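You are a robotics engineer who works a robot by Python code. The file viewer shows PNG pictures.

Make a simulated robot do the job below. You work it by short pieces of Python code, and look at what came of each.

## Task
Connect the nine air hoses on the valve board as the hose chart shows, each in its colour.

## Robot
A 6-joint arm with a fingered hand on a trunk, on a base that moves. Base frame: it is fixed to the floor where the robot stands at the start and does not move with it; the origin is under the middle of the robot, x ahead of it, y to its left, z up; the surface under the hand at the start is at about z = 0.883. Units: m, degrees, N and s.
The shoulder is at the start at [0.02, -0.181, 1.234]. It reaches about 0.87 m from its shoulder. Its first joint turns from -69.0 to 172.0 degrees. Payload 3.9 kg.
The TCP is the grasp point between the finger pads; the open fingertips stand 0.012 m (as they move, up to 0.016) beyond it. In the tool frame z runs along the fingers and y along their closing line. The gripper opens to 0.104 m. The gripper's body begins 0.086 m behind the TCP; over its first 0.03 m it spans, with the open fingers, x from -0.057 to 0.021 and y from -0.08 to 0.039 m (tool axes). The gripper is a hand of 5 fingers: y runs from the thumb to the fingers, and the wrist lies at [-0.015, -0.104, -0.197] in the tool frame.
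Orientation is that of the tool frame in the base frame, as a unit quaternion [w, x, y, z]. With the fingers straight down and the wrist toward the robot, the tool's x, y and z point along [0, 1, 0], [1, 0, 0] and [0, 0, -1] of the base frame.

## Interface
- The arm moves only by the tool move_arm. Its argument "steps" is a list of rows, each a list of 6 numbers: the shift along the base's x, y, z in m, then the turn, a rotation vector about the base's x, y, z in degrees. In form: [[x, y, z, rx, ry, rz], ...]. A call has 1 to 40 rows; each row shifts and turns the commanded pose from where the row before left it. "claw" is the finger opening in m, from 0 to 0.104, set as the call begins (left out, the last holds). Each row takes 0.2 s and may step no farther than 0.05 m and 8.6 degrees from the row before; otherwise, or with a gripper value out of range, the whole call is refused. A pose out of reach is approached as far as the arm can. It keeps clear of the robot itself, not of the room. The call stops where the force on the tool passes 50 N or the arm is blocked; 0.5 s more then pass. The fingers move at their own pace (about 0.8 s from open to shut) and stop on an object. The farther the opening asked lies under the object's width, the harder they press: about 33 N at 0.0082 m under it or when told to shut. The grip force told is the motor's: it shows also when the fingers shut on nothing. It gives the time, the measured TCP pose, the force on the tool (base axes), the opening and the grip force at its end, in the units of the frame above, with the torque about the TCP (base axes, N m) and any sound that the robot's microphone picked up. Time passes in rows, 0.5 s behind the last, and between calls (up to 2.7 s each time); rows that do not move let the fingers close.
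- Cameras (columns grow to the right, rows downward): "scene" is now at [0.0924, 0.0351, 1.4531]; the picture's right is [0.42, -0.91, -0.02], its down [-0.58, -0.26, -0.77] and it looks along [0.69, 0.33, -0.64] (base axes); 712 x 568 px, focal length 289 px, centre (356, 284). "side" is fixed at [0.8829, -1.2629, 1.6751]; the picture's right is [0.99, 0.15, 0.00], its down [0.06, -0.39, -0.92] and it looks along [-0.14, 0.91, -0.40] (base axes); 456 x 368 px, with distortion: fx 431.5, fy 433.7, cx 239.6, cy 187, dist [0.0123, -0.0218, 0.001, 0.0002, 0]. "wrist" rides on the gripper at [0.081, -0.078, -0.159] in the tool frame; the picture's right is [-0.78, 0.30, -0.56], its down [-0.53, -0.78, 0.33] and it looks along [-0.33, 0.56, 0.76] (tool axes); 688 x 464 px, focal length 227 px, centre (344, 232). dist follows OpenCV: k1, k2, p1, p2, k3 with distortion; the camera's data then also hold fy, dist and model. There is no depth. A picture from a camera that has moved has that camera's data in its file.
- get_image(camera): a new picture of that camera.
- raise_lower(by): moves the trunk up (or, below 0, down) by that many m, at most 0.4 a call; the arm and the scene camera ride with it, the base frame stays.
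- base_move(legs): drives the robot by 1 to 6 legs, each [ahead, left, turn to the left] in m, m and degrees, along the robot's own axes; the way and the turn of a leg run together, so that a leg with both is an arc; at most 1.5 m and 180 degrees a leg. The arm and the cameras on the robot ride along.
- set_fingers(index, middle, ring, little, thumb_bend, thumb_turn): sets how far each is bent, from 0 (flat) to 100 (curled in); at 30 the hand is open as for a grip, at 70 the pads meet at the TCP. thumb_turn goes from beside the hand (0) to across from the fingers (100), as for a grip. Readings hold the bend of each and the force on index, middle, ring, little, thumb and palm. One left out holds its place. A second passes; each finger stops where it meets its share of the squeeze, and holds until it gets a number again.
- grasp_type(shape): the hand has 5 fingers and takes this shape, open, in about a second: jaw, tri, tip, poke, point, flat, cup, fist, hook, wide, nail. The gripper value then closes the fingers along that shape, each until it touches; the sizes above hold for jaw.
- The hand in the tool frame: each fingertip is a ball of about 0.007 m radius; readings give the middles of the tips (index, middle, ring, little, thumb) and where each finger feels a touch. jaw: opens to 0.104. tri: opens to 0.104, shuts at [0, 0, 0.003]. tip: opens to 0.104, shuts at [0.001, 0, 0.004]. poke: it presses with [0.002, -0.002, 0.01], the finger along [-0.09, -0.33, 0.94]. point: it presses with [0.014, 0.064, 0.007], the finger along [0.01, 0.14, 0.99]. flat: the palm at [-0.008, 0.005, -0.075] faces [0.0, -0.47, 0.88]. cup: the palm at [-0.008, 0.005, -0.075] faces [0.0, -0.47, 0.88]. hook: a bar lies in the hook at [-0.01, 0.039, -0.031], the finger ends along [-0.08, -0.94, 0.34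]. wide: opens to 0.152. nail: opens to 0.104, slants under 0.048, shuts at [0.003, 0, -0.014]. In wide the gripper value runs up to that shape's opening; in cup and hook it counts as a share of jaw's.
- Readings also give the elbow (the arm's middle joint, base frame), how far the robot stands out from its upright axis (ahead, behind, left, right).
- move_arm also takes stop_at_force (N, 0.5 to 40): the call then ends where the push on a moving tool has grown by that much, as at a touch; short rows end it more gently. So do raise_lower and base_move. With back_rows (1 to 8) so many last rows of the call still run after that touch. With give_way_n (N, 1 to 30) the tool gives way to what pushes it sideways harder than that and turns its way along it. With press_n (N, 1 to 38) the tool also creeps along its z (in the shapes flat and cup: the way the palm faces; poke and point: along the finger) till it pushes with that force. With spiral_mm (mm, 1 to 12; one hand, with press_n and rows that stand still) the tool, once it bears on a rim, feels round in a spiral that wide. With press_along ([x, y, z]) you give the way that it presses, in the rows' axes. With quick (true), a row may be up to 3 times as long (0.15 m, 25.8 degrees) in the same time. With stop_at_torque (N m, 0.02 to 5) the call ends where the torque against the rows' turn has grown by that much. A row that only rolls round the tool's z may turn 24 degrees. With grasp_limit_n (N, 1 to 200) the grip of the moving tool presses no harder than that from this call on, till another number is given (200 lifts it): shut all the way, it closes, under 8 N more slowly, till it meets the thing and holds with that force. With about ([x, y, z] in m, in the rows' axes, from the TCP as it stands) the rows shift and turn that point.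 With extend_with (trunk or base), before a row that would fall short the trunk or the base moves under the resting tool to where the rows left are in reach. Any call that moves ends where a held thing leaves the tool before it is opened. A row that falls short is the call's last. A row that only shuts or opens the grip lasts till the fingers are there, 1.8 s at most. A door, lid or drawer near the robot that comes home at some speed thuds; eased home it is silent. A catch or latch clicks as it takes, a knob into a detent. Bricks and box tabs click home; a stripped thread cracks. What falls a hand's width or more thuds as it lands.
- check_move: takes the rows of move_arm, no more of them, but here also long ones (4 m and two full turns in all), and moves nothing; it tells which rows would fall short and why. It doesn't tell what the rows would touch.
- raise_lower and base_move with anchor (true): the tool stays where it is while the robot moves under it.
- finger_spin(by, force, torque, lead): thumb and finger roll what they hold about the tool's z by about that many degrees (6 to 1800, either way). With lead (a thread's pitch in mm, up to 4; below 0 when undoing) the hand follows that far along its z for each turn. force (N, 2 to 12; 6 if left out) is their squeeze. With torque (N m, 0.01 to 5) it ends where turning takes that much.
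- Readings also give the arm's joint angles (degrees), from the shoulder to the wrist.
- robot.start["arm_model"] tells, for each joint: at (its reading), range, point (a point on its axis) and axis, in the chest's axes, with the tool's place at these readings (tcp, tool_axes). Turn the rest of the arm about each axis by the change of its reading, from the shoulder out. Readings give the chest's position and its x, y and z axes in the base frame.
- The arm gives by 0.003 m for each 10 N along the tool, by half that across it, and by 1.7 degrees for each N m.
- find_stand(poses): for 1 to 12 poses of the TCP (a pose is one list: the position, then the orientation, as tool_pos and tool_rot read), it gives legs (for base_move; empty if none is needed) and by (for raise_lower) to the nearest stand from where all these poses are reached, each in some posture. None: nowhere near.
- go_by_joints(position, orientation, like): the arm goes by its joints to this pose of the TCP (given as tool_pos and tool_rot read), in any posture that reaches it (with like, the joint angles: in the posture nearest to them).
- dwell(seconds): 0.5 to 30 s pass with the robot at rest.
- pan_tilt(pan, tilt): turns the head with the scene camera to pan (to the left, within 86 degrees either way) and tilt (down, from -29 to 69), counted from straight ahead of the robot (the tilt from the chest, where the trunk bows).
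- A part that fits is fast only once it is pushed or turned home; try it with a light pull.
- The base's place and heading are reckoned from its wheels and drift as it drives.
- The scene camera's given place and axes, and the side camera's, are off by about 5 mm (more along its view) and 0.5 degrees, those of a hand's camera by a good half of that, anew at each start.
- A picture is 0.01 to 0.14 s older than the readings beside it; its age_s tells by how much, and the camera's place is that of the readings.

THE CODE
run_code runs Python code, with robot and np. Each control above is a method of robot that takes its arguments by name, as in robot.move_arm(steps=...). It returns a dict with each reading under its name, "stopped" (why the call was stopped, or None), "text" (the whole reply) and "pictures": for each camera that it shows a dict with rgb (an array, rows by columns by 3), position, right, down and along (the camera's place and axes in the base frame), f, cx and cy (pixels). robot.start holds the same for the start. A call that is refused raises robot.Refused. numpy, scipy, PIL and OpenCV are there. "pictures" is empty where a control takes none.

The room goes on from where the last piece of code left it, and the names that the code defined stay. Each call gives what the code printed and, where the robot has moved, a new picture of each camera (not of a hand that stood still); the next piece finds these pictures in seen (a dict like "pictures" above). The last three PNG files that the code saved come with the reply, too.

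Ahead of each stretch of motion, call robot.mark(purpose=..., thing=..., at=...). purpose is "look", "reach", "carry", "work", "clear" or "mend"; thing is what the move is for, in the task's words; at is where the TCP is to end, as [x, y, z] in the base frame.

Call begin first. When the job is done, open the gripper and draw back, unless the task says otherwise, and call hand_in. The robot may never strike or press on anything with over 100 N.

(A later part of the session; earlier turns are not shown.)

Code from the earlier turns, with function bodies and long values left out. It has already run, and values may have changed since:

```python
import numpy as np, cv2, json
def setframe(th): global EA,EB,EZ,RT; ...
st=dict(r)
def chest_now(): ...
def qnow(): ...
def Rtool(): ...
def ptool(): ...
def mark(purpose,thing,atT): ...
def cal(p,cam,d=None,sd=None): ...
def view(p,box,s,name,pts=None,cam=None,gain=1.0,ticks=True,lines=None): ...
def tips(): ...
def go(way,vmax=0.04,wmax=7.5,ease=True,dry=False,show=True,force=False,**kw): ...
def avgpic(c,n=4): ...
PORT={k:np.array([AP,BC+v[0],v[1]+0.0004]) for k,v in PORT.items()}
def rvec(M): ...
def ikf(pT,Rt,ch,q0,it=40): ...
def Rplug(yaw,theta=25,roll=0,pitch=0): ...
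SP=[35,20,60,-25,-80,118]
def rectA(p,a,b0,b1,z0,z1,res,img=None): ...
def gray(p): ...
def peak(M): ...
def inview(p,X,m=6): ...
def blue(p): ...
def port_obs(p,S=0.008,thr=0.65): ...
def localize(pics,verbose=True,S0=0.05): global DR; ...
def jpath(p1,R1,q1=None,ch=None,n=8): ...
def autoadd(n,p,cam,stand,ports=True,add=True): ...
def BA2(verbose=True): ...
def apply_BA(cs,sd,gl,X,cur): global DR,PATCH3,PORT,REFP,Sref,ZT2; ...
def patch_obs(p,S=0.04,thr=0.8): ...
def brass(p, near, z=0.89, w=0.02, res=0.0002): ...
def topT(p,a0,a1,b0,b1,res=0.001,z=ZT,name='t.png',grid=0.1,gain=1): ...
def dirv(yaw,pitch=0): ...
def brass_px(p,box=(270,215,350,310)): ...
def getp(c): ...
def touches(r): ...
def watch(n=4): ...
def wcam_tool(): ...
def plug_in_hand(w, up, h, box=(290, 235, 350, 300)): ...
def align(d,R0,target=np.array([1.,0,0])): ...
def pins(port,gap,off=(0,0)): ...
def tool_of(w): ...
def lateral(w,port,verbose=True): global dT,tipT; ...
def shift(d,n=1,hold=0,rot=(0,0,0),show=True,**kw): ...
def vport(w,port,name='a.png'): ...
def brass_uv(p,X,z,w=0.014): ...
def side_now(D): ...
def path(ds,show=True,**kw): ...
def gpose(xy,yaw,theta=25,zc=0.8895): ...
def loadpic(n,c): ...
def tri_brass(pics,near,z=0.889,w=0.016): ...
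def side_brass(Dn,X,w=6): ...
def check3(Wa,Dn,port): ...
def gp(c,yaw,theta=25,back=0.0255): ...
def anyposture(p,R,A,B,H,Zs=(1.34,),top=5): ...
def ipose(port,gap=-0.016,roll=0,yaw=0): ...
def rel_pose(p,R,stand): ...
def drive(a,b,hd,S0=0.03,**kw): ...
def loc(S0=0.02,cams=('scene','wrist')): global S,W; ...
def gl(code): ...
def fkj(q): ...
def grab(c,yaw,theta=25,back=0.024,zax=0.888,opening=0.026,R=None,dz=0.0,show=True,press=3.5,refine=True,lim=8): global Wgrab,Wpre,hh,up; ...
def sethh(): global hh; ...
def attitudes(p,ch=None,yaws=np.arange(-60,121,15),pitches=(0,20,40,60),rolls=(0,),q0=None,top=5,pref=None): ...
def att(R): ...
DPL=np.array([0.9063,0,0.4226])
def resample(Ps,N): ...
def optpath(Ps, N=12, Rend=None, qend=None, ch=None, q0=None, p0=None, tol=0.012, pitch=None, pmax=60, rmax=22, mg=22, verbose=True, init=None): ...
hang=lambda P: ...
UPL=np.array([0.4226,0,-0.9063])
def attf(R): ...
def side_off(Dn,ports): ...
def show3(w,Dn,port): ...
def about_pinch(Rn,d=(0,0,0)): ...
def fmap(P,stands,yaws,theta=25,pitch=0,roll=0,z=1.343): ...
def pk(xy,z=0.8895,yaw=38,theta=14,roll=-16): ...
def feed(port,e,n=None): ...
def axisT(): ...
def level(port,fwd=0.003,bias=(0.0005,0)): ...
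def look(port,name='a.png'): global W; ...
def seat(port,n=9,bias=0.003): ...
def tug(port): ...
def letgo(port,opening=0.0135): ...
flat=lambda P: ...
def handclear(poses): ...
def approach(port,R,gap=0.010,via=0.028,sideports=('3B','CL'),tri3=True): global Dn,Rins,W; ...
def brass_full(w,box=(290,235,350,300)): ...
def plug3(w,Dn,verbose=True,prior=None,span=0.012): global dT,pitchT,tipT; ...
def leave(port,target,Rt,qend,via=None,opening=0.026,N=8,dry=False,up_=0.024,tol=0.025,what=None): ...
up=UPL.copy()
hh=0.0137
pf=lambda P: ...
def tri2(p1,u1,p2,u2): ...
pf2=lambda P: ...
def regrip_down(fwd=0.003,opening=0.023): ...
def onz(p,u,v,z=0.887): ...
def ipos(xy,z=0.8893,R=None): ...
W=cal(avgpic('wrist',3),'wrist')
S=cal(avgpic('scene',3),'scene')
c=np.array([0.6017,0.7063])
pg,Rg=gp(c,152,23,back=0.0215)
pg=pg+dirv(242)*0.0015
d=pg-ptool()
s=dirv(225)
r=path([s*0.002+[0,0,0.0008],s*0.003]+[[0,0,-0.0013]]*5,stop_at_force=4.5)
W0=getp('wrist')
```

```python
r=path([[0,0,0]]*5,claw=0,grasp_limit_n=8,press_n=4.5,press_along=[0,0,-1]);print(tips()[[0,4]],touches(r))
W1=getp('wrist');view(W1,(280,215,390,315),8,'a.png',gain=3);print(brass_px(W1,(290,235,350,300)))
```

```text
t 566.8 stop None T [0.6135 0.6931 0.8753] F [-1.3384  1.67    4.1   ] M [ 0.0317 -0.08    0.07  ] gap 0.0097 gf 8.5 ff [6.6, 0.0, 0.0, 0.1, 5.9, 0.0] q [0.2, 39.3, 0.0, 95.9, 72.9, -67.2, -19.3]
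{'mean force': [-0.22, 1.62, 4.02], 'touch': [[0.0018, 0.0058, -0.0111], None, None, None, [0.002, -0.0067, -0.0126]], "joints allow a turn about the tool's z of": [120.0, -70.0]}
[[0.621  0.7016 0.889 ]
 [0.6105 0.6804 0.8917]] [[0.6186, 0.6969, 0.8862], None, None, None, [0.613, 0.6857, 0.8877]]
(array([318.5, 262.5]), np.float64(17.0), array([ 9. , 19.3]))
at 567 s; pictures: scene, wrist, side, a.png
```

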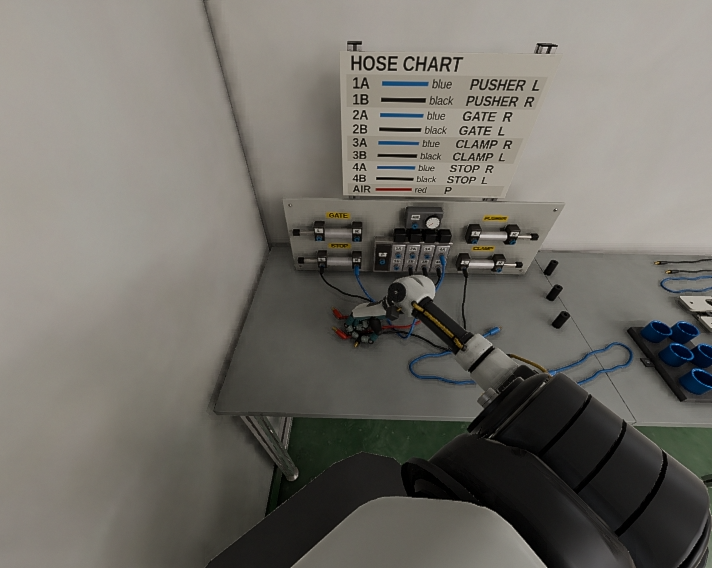

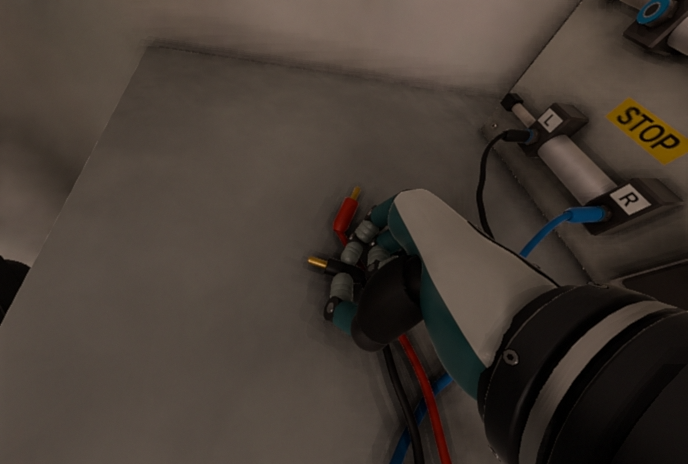

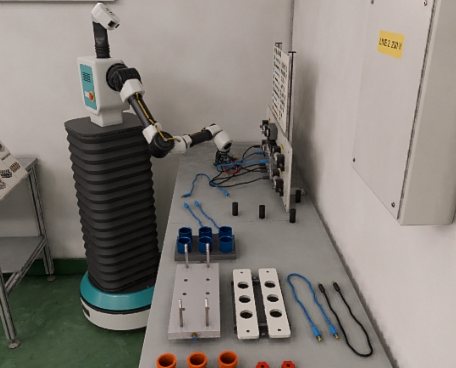

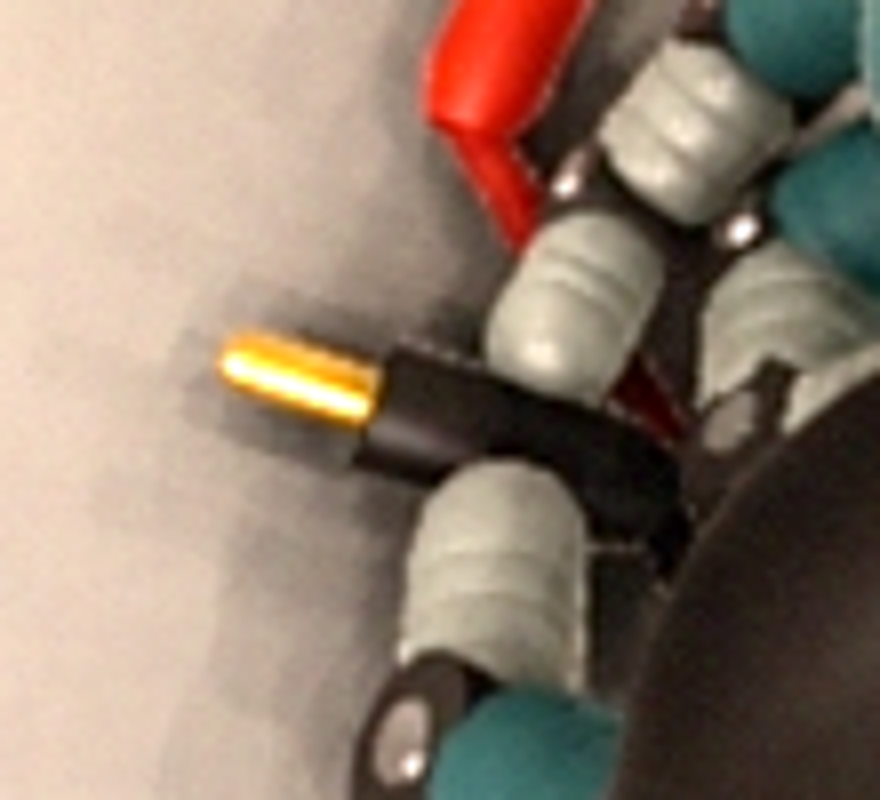

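```python
sethh();W=getp('wrist');up_save=up
pc,dT0,sz=plug_in_hand(W,Rtool().T@np.array([0,0,1.]),0.887-ptool()[2]);tipT=pc+0.008*dT0;print(hh,tipT,dT0,np.degrees(np.arctan2(-dT0[1],dT0@DPL)))
ch=chest_now();Rins=Rplug(-3,roll=20)
pin_=axisT();L=np.linalg.norm(tipT-pin_);dn=np.cos(np.radians(18))*DPL+np.sin(np.radians(18))*UPL;dn[1]=dT0[1];tipT=pin_+L*dn/np.linalg.norm(dn);print(L,tipT)
pre=pins('GL',0.030);qpre,e_,_=ikf(pre,Rins,ch,SP);print(qpre.round(),ikf(PORT['GL']+[-L+0.016+0.012,0,0]-Rins@pin_,Rins,ch,SP)[0].round())
p1=ptool()+[0,0,0.018];q1=ikf(p1,Rtool(),ch,qnow())[0]
pf=lambda P: float(np.interp(P[2],[0.89,0.97,1.02,1.04],[0,18,18,5]))
wayC,Q=optpath([[0.615,0.715,0.97],[0.66,0.775,1.02],pre],N=14,q0=q1,p0=p1,Rend=Rins,qend=qpre,pitch=pf,tol=0.02,rmax=25,wp=20)
wayC=[(p1,Rtool(),0.009)]+wayC
go(wayC,vmax=0.035,wmax=8.4,dry=True)
```

```text
0.012336979240418907 [ 0.0292 -0.004  -0.0004] [ 0.918  -0.0803  0.3883] 4.610454743549695
0.030151676525909638 [ 0.0317 -0.003  -0.0091]
[ 50.  -1.  54. -29. -99. 136.] [ 64.   2.  28. -26. -88. 140.]
[0.614 0.699 0.915] [145   1   3] [  0  43 102  72 -68  -4] off 0.0 clr 0.24
[0.614 0.706 0.935] [138   3   6] [  0  43 106  68 -68   8] off 0.001 clr 0.24
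[0.616 0.715 0.955] [131   4   8] [ -1  44 109  64 -69  20] off 0.004 clr 0.24
[0.621 0.725 0.971] [123   5   9] [  0  43 113  58 -70  31] off 0.006 clr 0.24
[0.63  0.738 0.986] [115   6   9] [  1  40 115  50 -71  41] off 0.003 clr 0.22
[0.641 0.752 0.999] [106   8   8] [  2  35 117  41 -72  51] off 0.003 clr 0.21
[0.653 0.766 1.011] [96 10  8] [  4  30 117  32 -75  59] off 0.002 clr 0.18
[0.668 0.778 1.02 ] [86 13 10] [  7  23 116  22 -78  68] off 0.002 clr 0.15
[0.687 0.785 1.022] [73 14 13] [ 11  17 113  12 -81  77] off 0.001 clr 0.11
[0.709 0.791 1.023] [60 14 18] [ 17  12 107   2 -85  87] off 0.002 clr 0.08
[0.733 0.799 1.023] [45 12 22] [ 23   7  99  -7 -89  97] off 0.005 clr 0.07
[0.757 0.808 1.022] [29  8 24] [ 31   4  87 -16 -93 109] off 0.009 clr 0.07
[0.779 0.817 1.023] [12  4 24] [ 40   1  71 -23 -96 123] off 0.011 clr 0.1
[0.79  0.821 1.028] [-3  0 20] [ 50  -1  54 -29 -99 136] off 0.0 clr 0.12
rows 23 err 0.0 qmin [ -1.  -1.  54. -29. -99. -20.] qmax [ 50.  44. 117.  74. -67. 136.] qend [ 50.  -1.  54. -29. -99. 136.] step 13.0 elbow minz 1.037 wrist max a,b 0.695 0.866
    hand a<=0.796 (end 0.796) z>=0.889 b<=0.866 | cam a<=0.813
at 567 s; pictures: scene, wrist, side
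```

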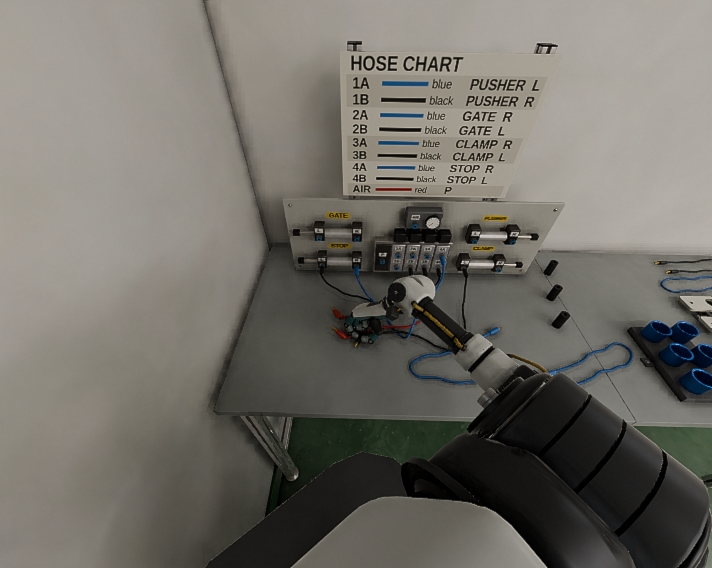

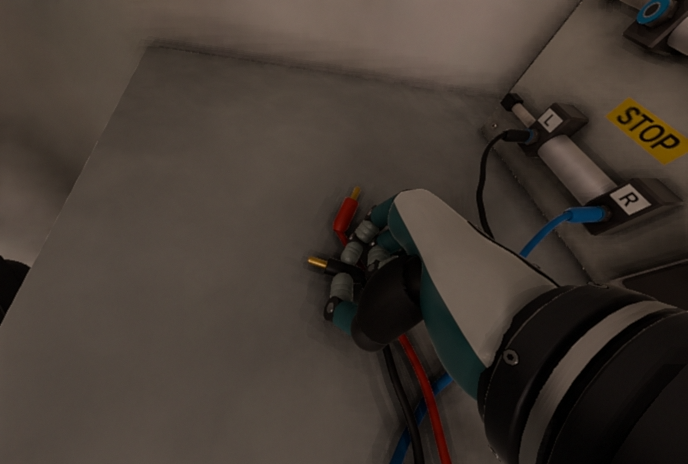

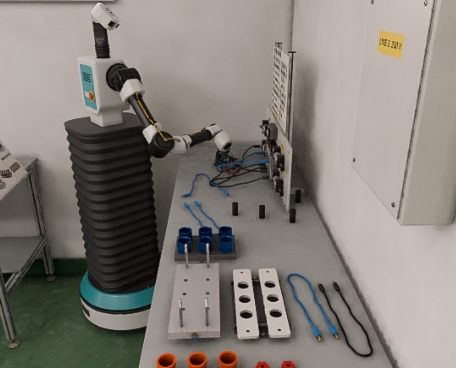

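```python
mark('carry','black hose to GATE L',pins('GL',-0.016))
r=go(wayC,vmax=0.035,wmax=8.4,show=False)
W=getp('wrist');Dn=side_now(avgpic('side',4));sethh()
print(st['time_s'],st['touch'],st['finger forces'],brass_px(W,(295,232,350,290)))
x=plug3(W,Dn,prior=0.008);e=x-PORT['GL'];print(e*1000,side_off(Dn,('3B','CL')));show3(W,Dn,'GL')
```

```text
571.9 [[-0.0003, 0.0061, -0.0087], None, None, None, [0.005, -0.0076, -0.0083]] [3.6, 0.0, 0.0, 0.0, 2.7, 0.0] (array([317.9, 266.7]), np.float64(10.3), array([ 7.4, 20.2]))
brass(tool) [ 0.0214 -0.0071 -0.0042] L 0.0202 q 7.3 in-hand pitch 7.2 world yaw,pitch [ 9.9 12.2]
[-29.09     5.6621  -6.2128] [-0.09  0.26]
at 573 s; pictures: scene, wrist, side, a.png
```

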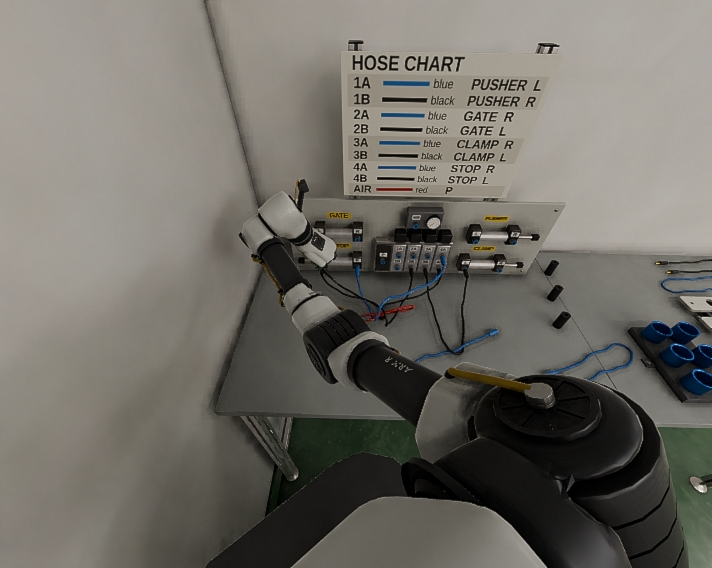

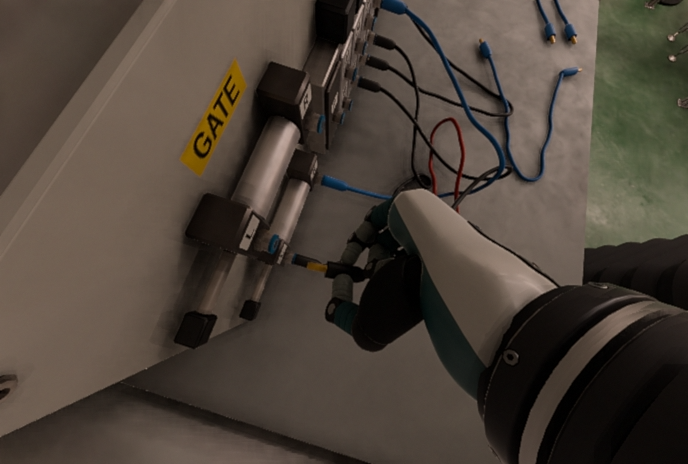

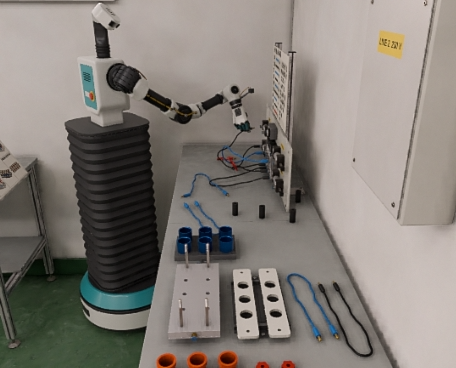

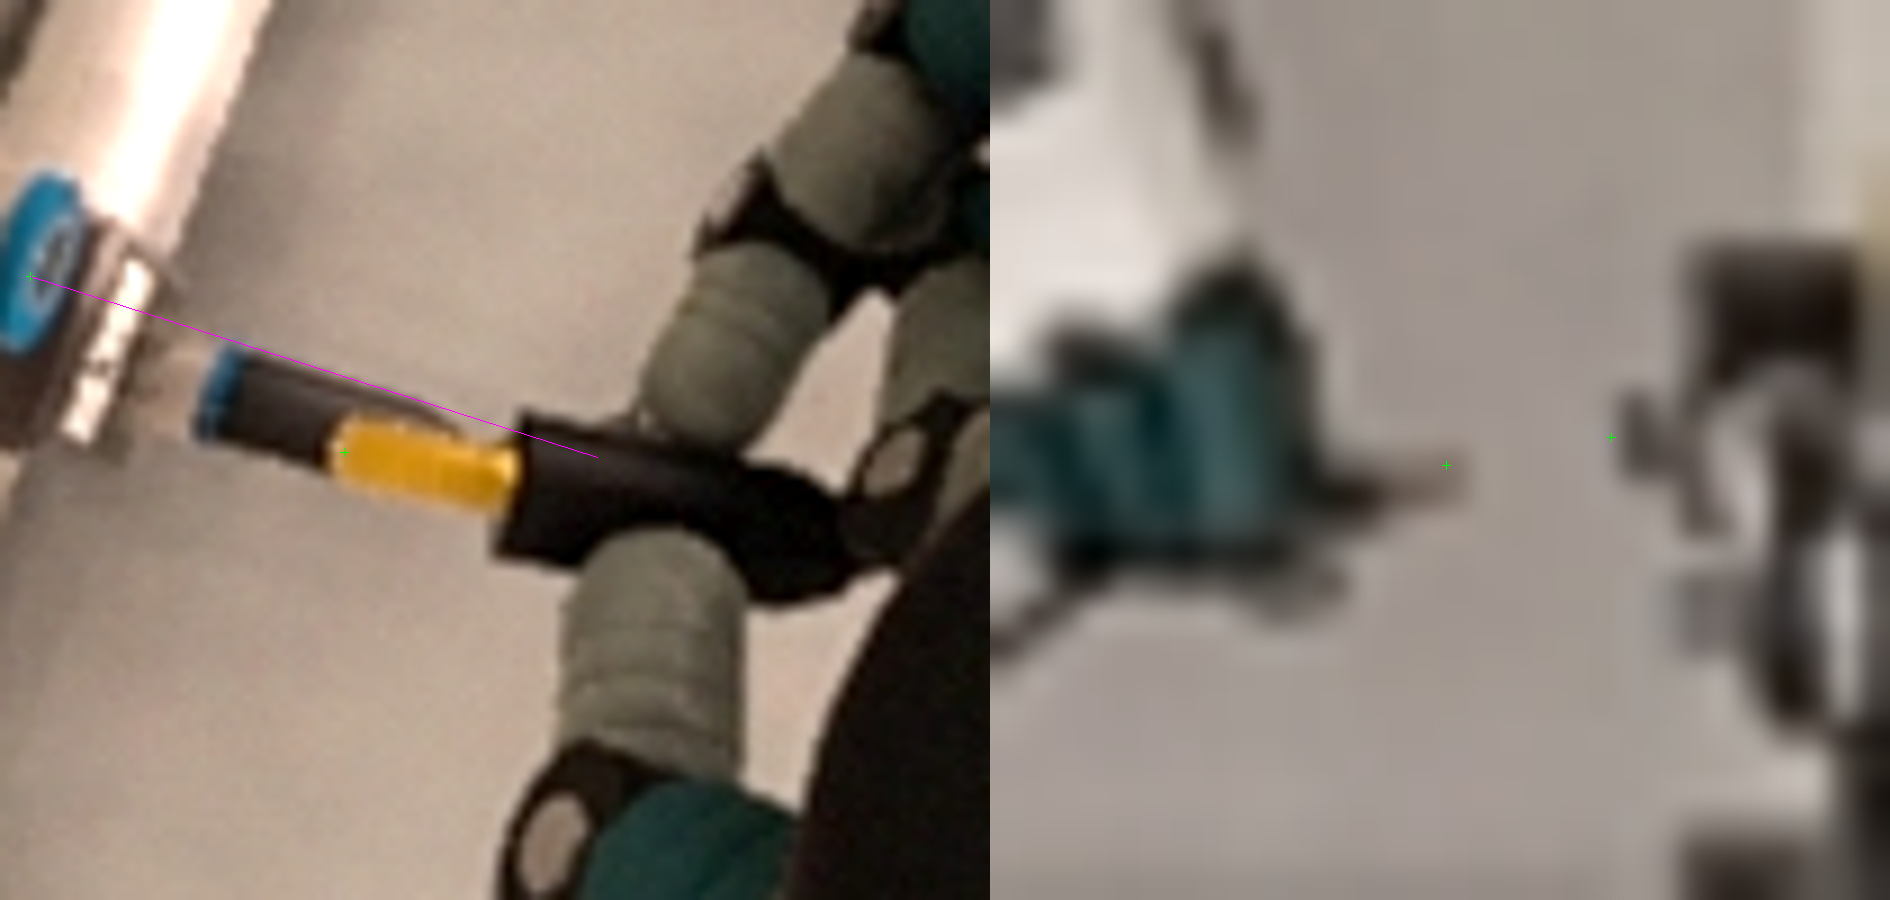

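```python
PORT['GL']=PORT['GL']+[-0.001,-0.0012,0]
Rins=Rplug(-7,roll=20)
r=go([(pins('GL',0.009),Rins)],vmax=0.012,show=False)
W=getp('wrist');Dn=side_now(avgpic('side',4));sethh()
print(st['time_s'],st['touch'],st['finger forces'],st['joint angles'],brass_px(W,(295,232,350,290)))
x=plug3(W,Dn,prior=0.005);e=x-PORT['GL'];print(e*1000,side_off(Dn,('3B','CL')));show3(W,Dn,'GL')
```

```text
573.8 [[-0.0005, 0.0054, -0.0089], None, None, None, [0.0053, -0.0077, -0.0102]] [3.7, 0.0, 0.0, 0.0, 2.8, 0.0] [54.2, 0.4, 0.0, 47.6, -27.8, -98.8, 140.6] (array([317.7, 270.1]), np.float64(6.1), array([ 8.2, 19.1]))
brass(tool) [ 0.0194 -0.0089 -0.0027] L 0.0199 q 9.0 in-hand pitch 2.2 world yaw,pitch [10.1  8.7]
[-9.2275  2.0152 -1.7503] [-0.11  0.24]
at 574 s; pictures: scene, wrist, side, a.png
```

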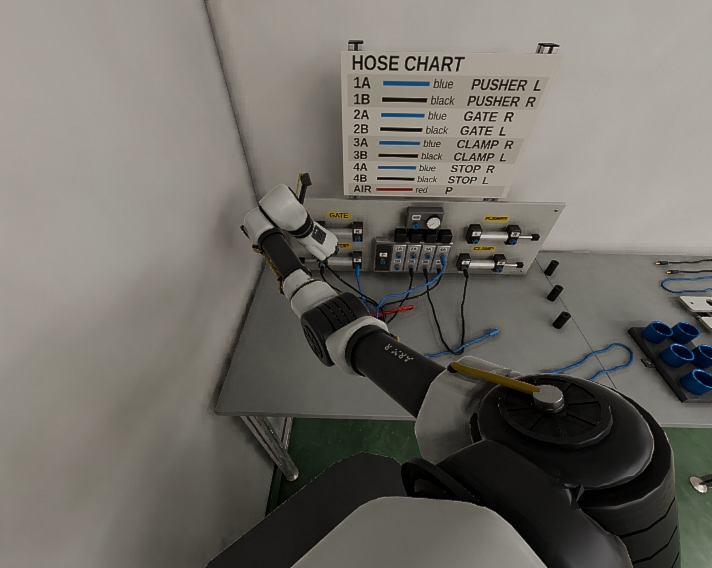

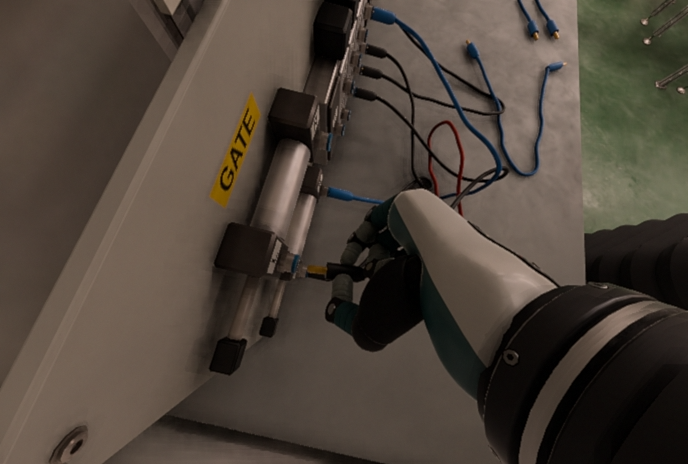

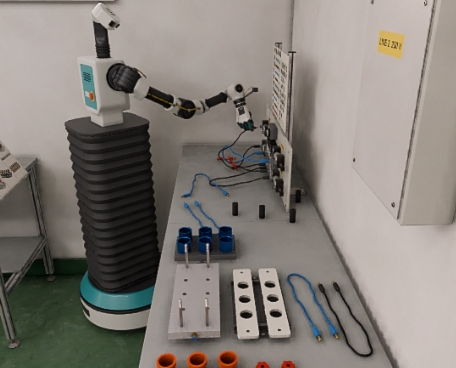

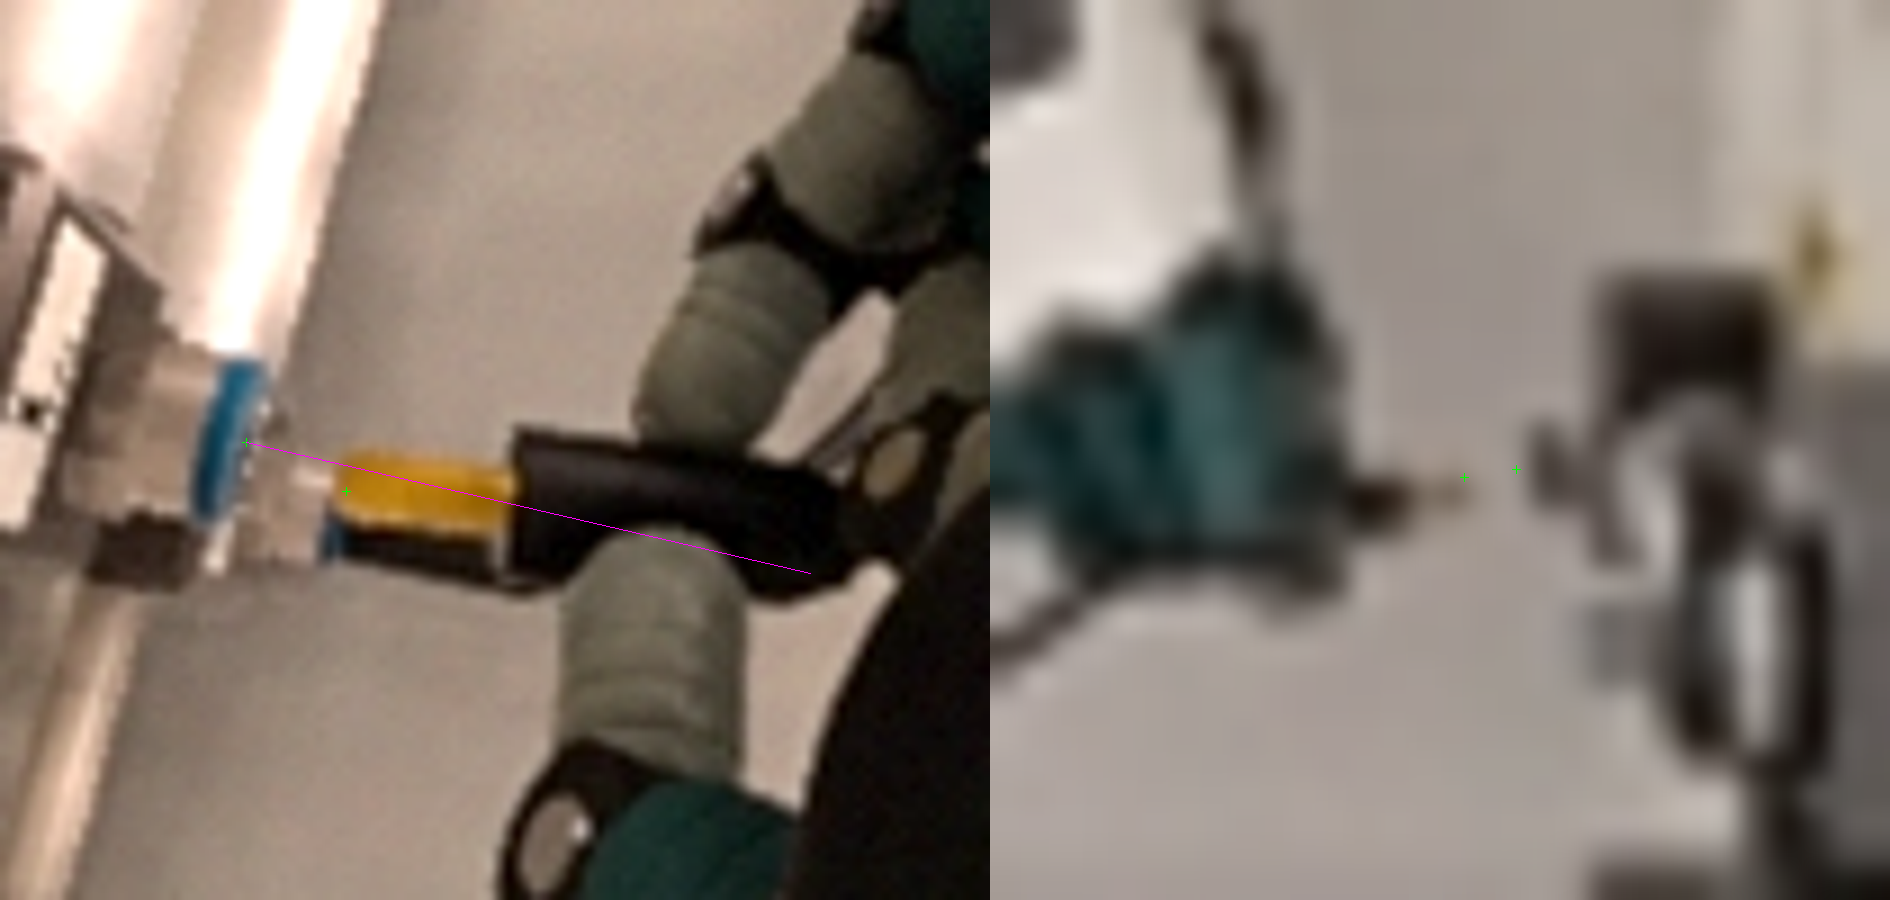

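```python
e=np.array([-0.009,0.0024,-0.0031]);PORT['GL']=PORT['GL']+[0,0,0.001]
mark('work','black hose plug into GATE L',pins('GL',-0.016))
x=feed('GL',e,n=10);look('GL');print(st['finger forces'],st.get('touch'))
```

```text
feed: stop True tip-port [ 1.   3.1 -0.2] F [-0.   0.2  1. ]
brass (array([320. , 269.6]), np.float64(8.7), array([ 7.6, 16.3]))
[7.1, 0.0, 0.0, 0.1, 7.5, 0.0] [[0.0003, 0.0059, -0.0077], None, None, None, [0.0054, -0.0077, -0.0088]]
at 576 s; pictures: scene, wrist, side, a.png
```

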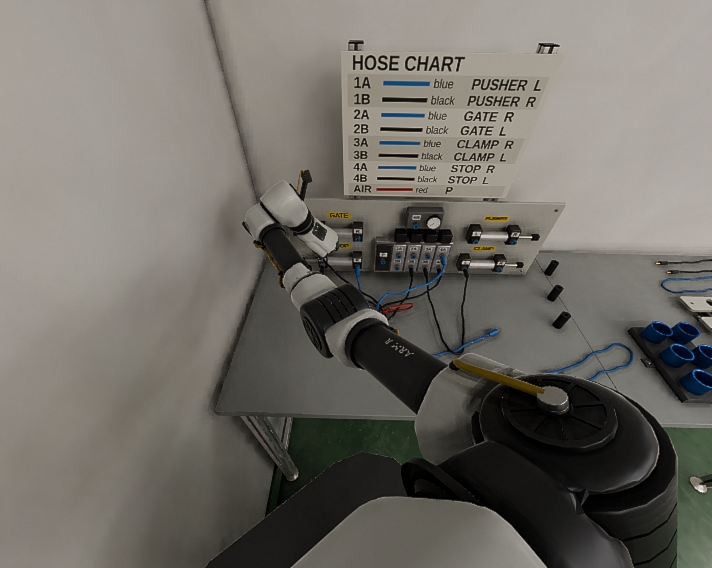

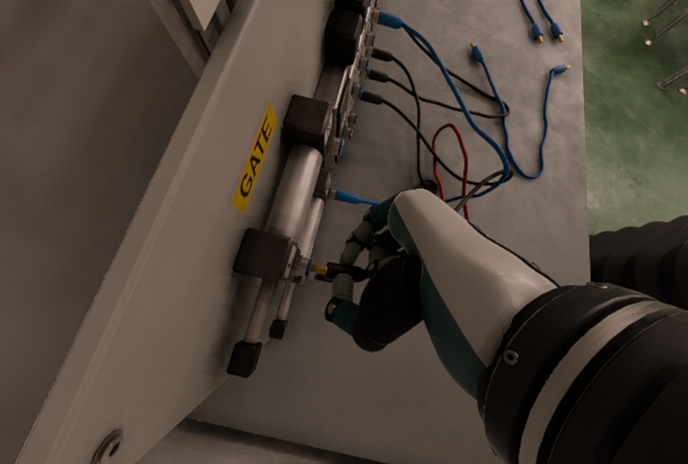

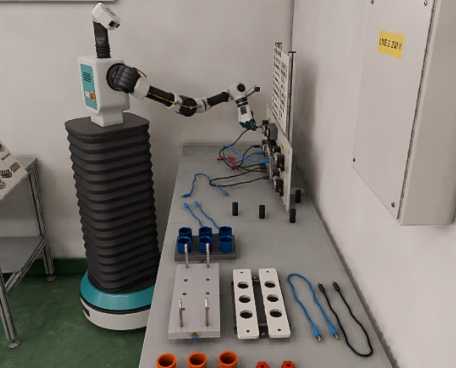

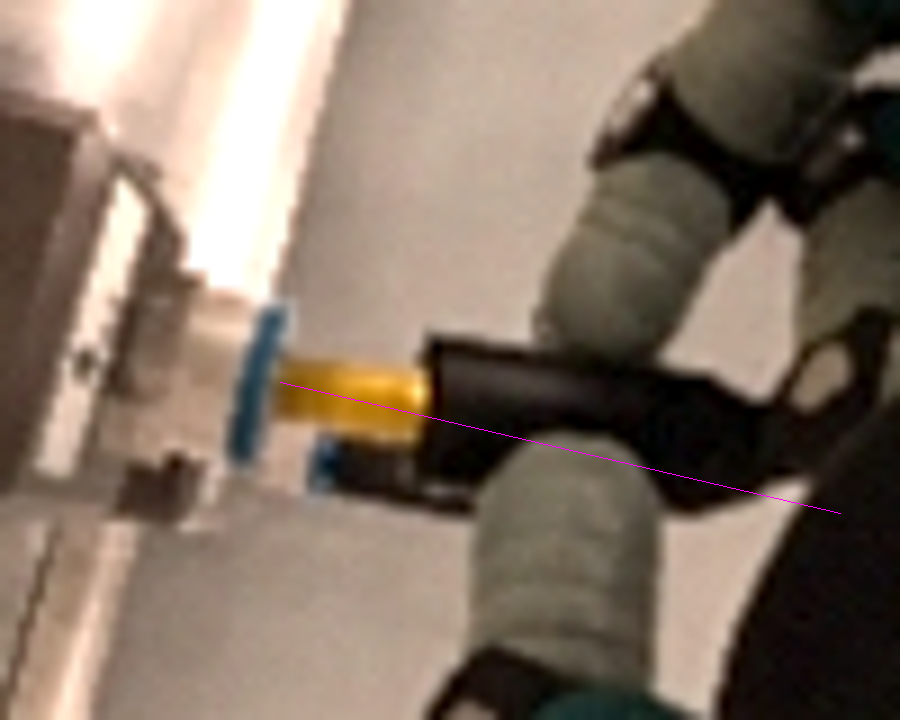

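```python
sethh();print(hh,(ptool()+Rtool()@axisT()-PORT['GL'])*1000)
level('GL',fwd=0.005,bias=(0.001,0));look('GL');print((ptool()+Rtool()@axisT()-PORT['GL'])*1000,st['finger forces'])
```

```text
0.010677932495113736 [-27.1962  -3.4013  -4.1141]
level [5.  4.4 4.1] stop False F [-3.7 -1.9 -0.7] [[0.0001, 0.0056, -0.0076], None, None, None, [0.0017, -0.0075, -0.0098]]
brass (array([323.6, 268.7]), np.float64(10.6), array([ 6.4, 13.8]))
[-23.0802  -0.6864  -2.0921] [6.9, 0.1, 0.1, 0.0, 5.4, 0.1]
at 578 s; pictures: scene, wrist, side, a.png
```

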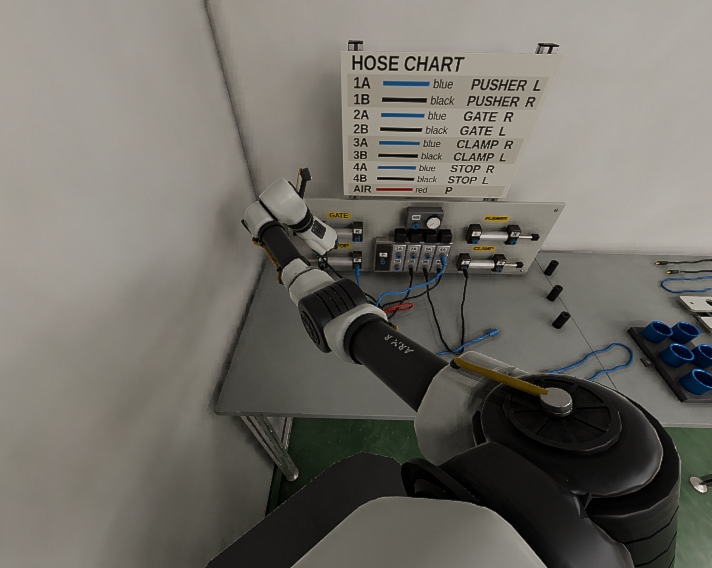

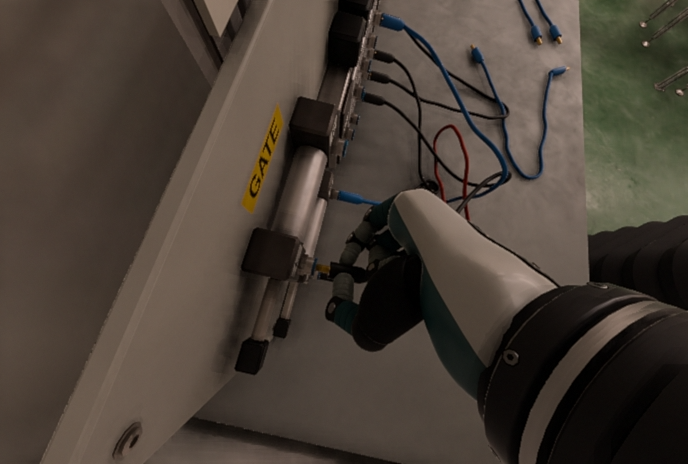

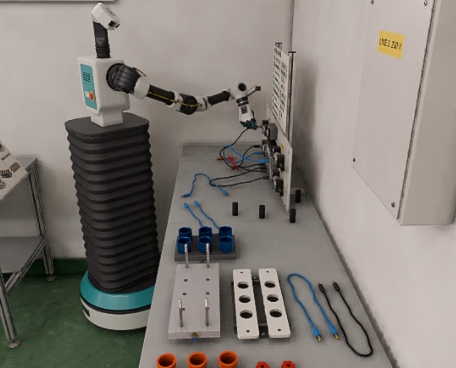

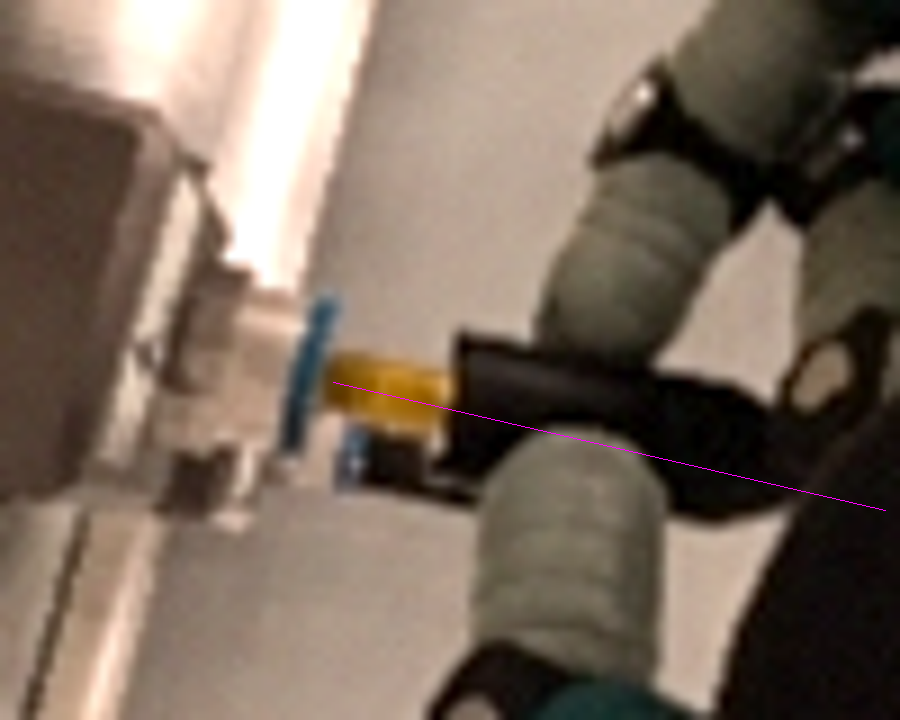

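```python
r=path([[0.0012,0.0006,0.0007]]*3+[[0.0012,0,0]]*2,claw=0,grasp_limit_n=13,stop_at_force=7);look('GL');print((ptool()+Rtool()@axisT()-PORT['GL'])*1000,st['finger forces'])
```

```text
t 578.9 stop None T [0.8296 0.817  1.0407] F [-5.0873 -2.2447 -0.4   ] M [ 0.0389 -0.0508 -0.02  ] gap 0.0073 gf 13.3 ff [12.9, 0.0, 0.0, 0.0, 10.1, 0.0] q [60.1, 1.3, 0.0, 37.3, -27.1, -94.9, 141.9]
{'touch': [[0.0004, 0.0048, -0.0088], None, None, None, [0.0024, -0.0069, -0.0098]], "joints allow a turn about the tool's z of": [20.0, -250.0]}
brass (array([327.3, 267.8]), np.float64(23.5), array([6.5, 8.4]))
[-18.1347   0.1512   0.7079] [12.9, 0.0, 0.0, 0.0, 10.1, 0.0]
at 579 s; pictures: scene, wrist, side, a.png
```

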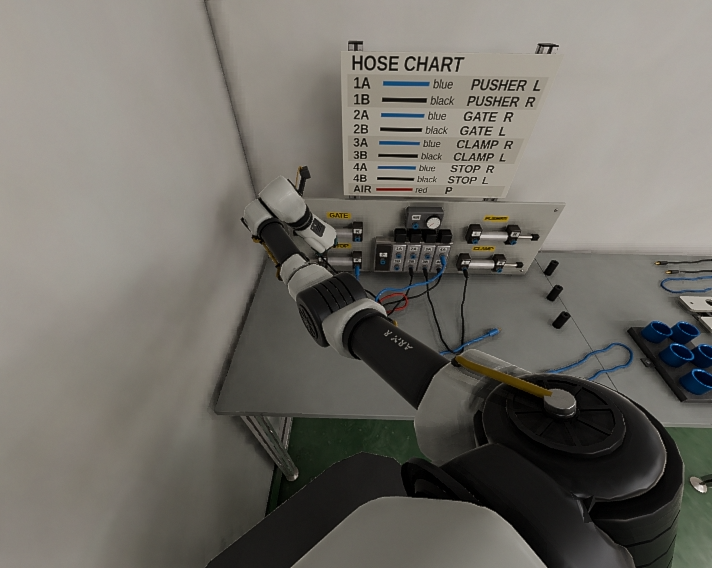

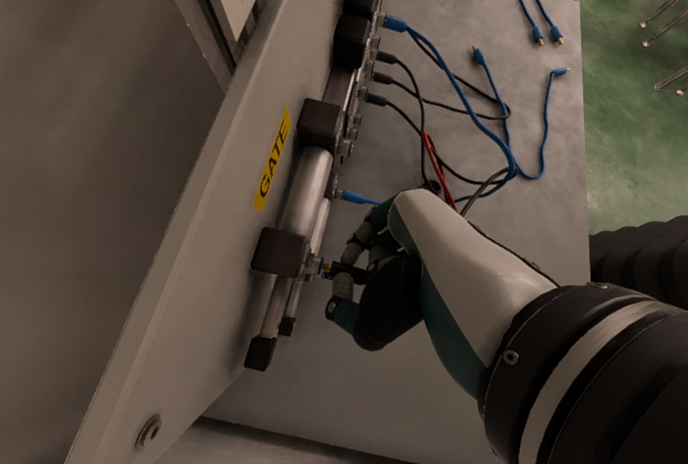

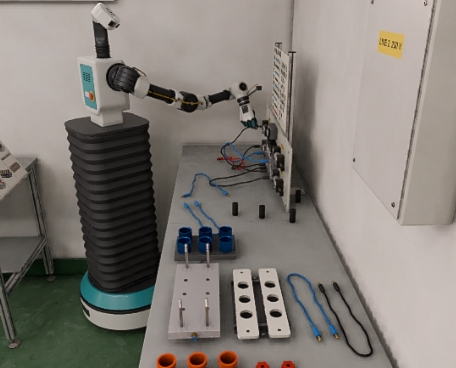

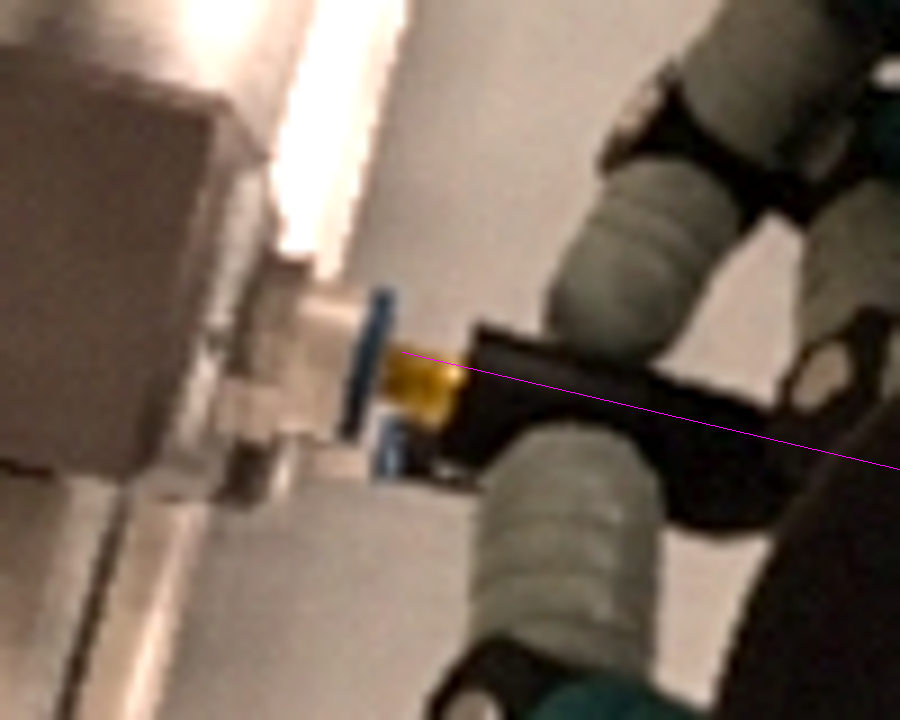

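```python
F=np.array(st['wrist_force'])@RT
r=path([[-0.0015,-0.001,0],[0,0,0],[0,0,0]],claw=0.018,show=False)
hh=0.0140;Rins=Rplug(-2,roll=20);pT=PORT['GL']+[-0.0255,0.0005,-0.001]-Rins@axisT()
go([(pT,Rins)],vmax=0.004,show=False);look('GL','b.png');print((ptool()+Rtool()@axisT()-PORT['GL'])*1000)
r=path([[0,0,0]]*4,claw=0,grasp_limit_n=12);look('GL')
```

```text
brass (array([319.5, 259.8]), np.float64(11.8), array([6.2, 9.4]))
[-25.7573  -0.5672  -1.7865]
t 584.7 stop None T [0.8212 0.8175 1.035 ] F [-2.0812 -1.7517  0.3   ] M [ 0.0218  0.0049 -0.03  ] gap 0.0085 gf 12.4 ff [9.4, 0.0, 0.0, 0.0, 8.3, 0.1] q [55.1, 1.1, 0.0, 46.4, -26.8, -95.9, 135.6]
{'mean force': [-0.44, -1.33, -0.08], 'touch': [[0.0029, 0.0073, -0.0119], None, None, None, [0.0052, -0.0065, -0.0108]], "joints allow a turn about the tool's z of": [40.0, -250.0]}
brass (array([318.2, 260.6]), np.float64(15.9), array([6.2, 9.6]))
at 585 s; pictures: scene, wrist, side, b.png, a.png
```

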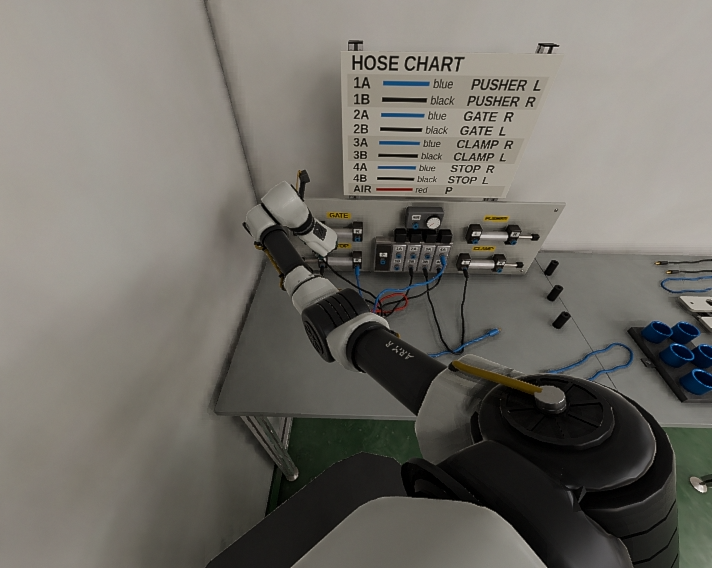

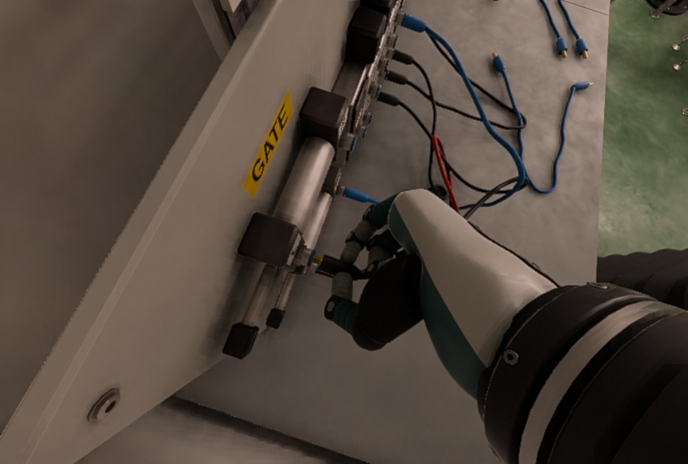

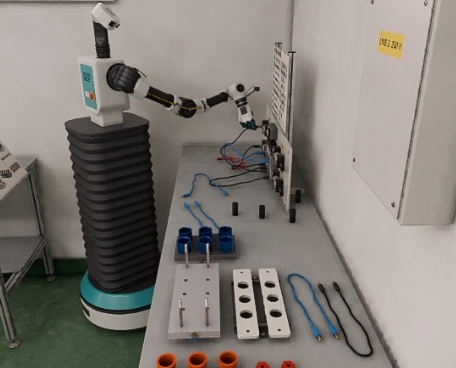

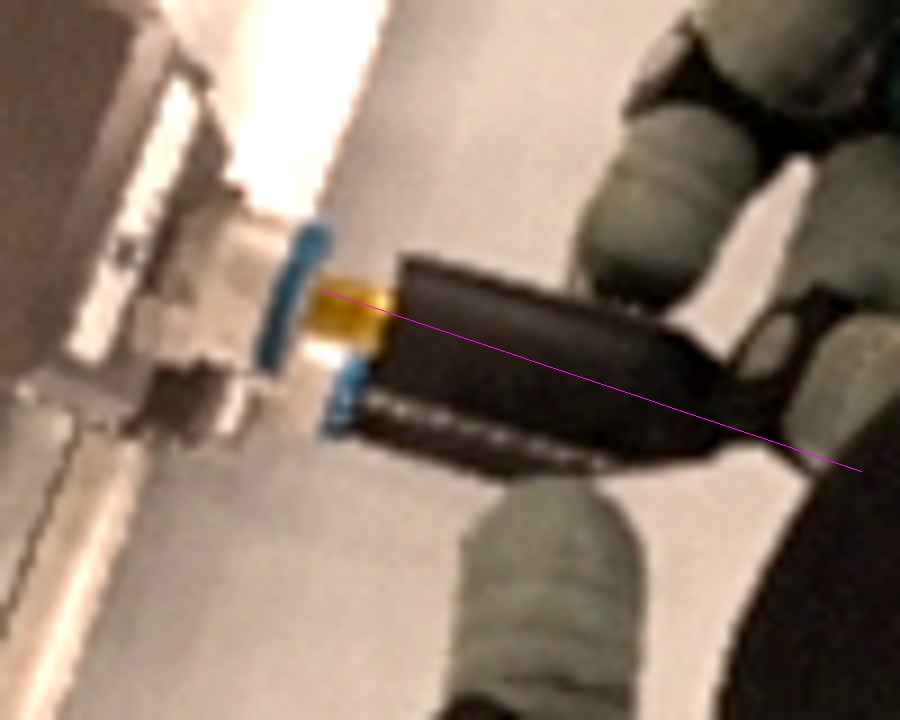

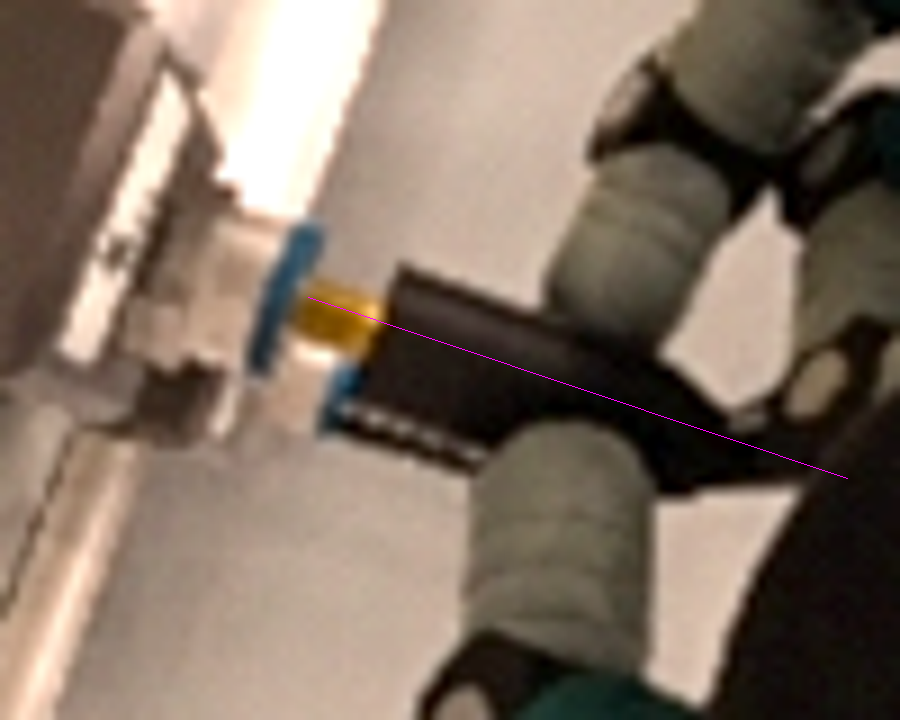

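```python
s=seat('GL',n=8,bias=0.0025);print(s,(ptool()+Rtool()@axisT()-PORT['GL'])*1000)
```

```text
grip [14.2, 0.0, 0.1, 0.1, 13.9, 0.0] [[0.0018, 0.0062, -0.0103], None, None, None, [0.0043, -0.0074, -0.0107]] [-1.6 -0.6 -0.4]
t 587.6 stop None T [0.8327 0.8186 1.0363] F [-16.872  -3.246   1.2  ] M [ 0.0392 -0.1333 -0.06  ] gap 0.0072 gf 21.6 ff [23.3, 0.0, 0.0, 0.0, 21.5, 0.0] q [58.6, 1.7, 0.0, 39.2, -26.5, -92.6, 136.8]
{'touch': [[0.0024, 0.0067, -0.0115], None, None, None, [0.0017, -0.0057, -0.0127]], "joints allow a turn about the tool's z of": [20.0, -230.0], 'heard': 'snap'}
brass None
True [-14.9242   0.3103  -0.5868]
at 588 s; pictures: scene, wrist, side, a.png
```

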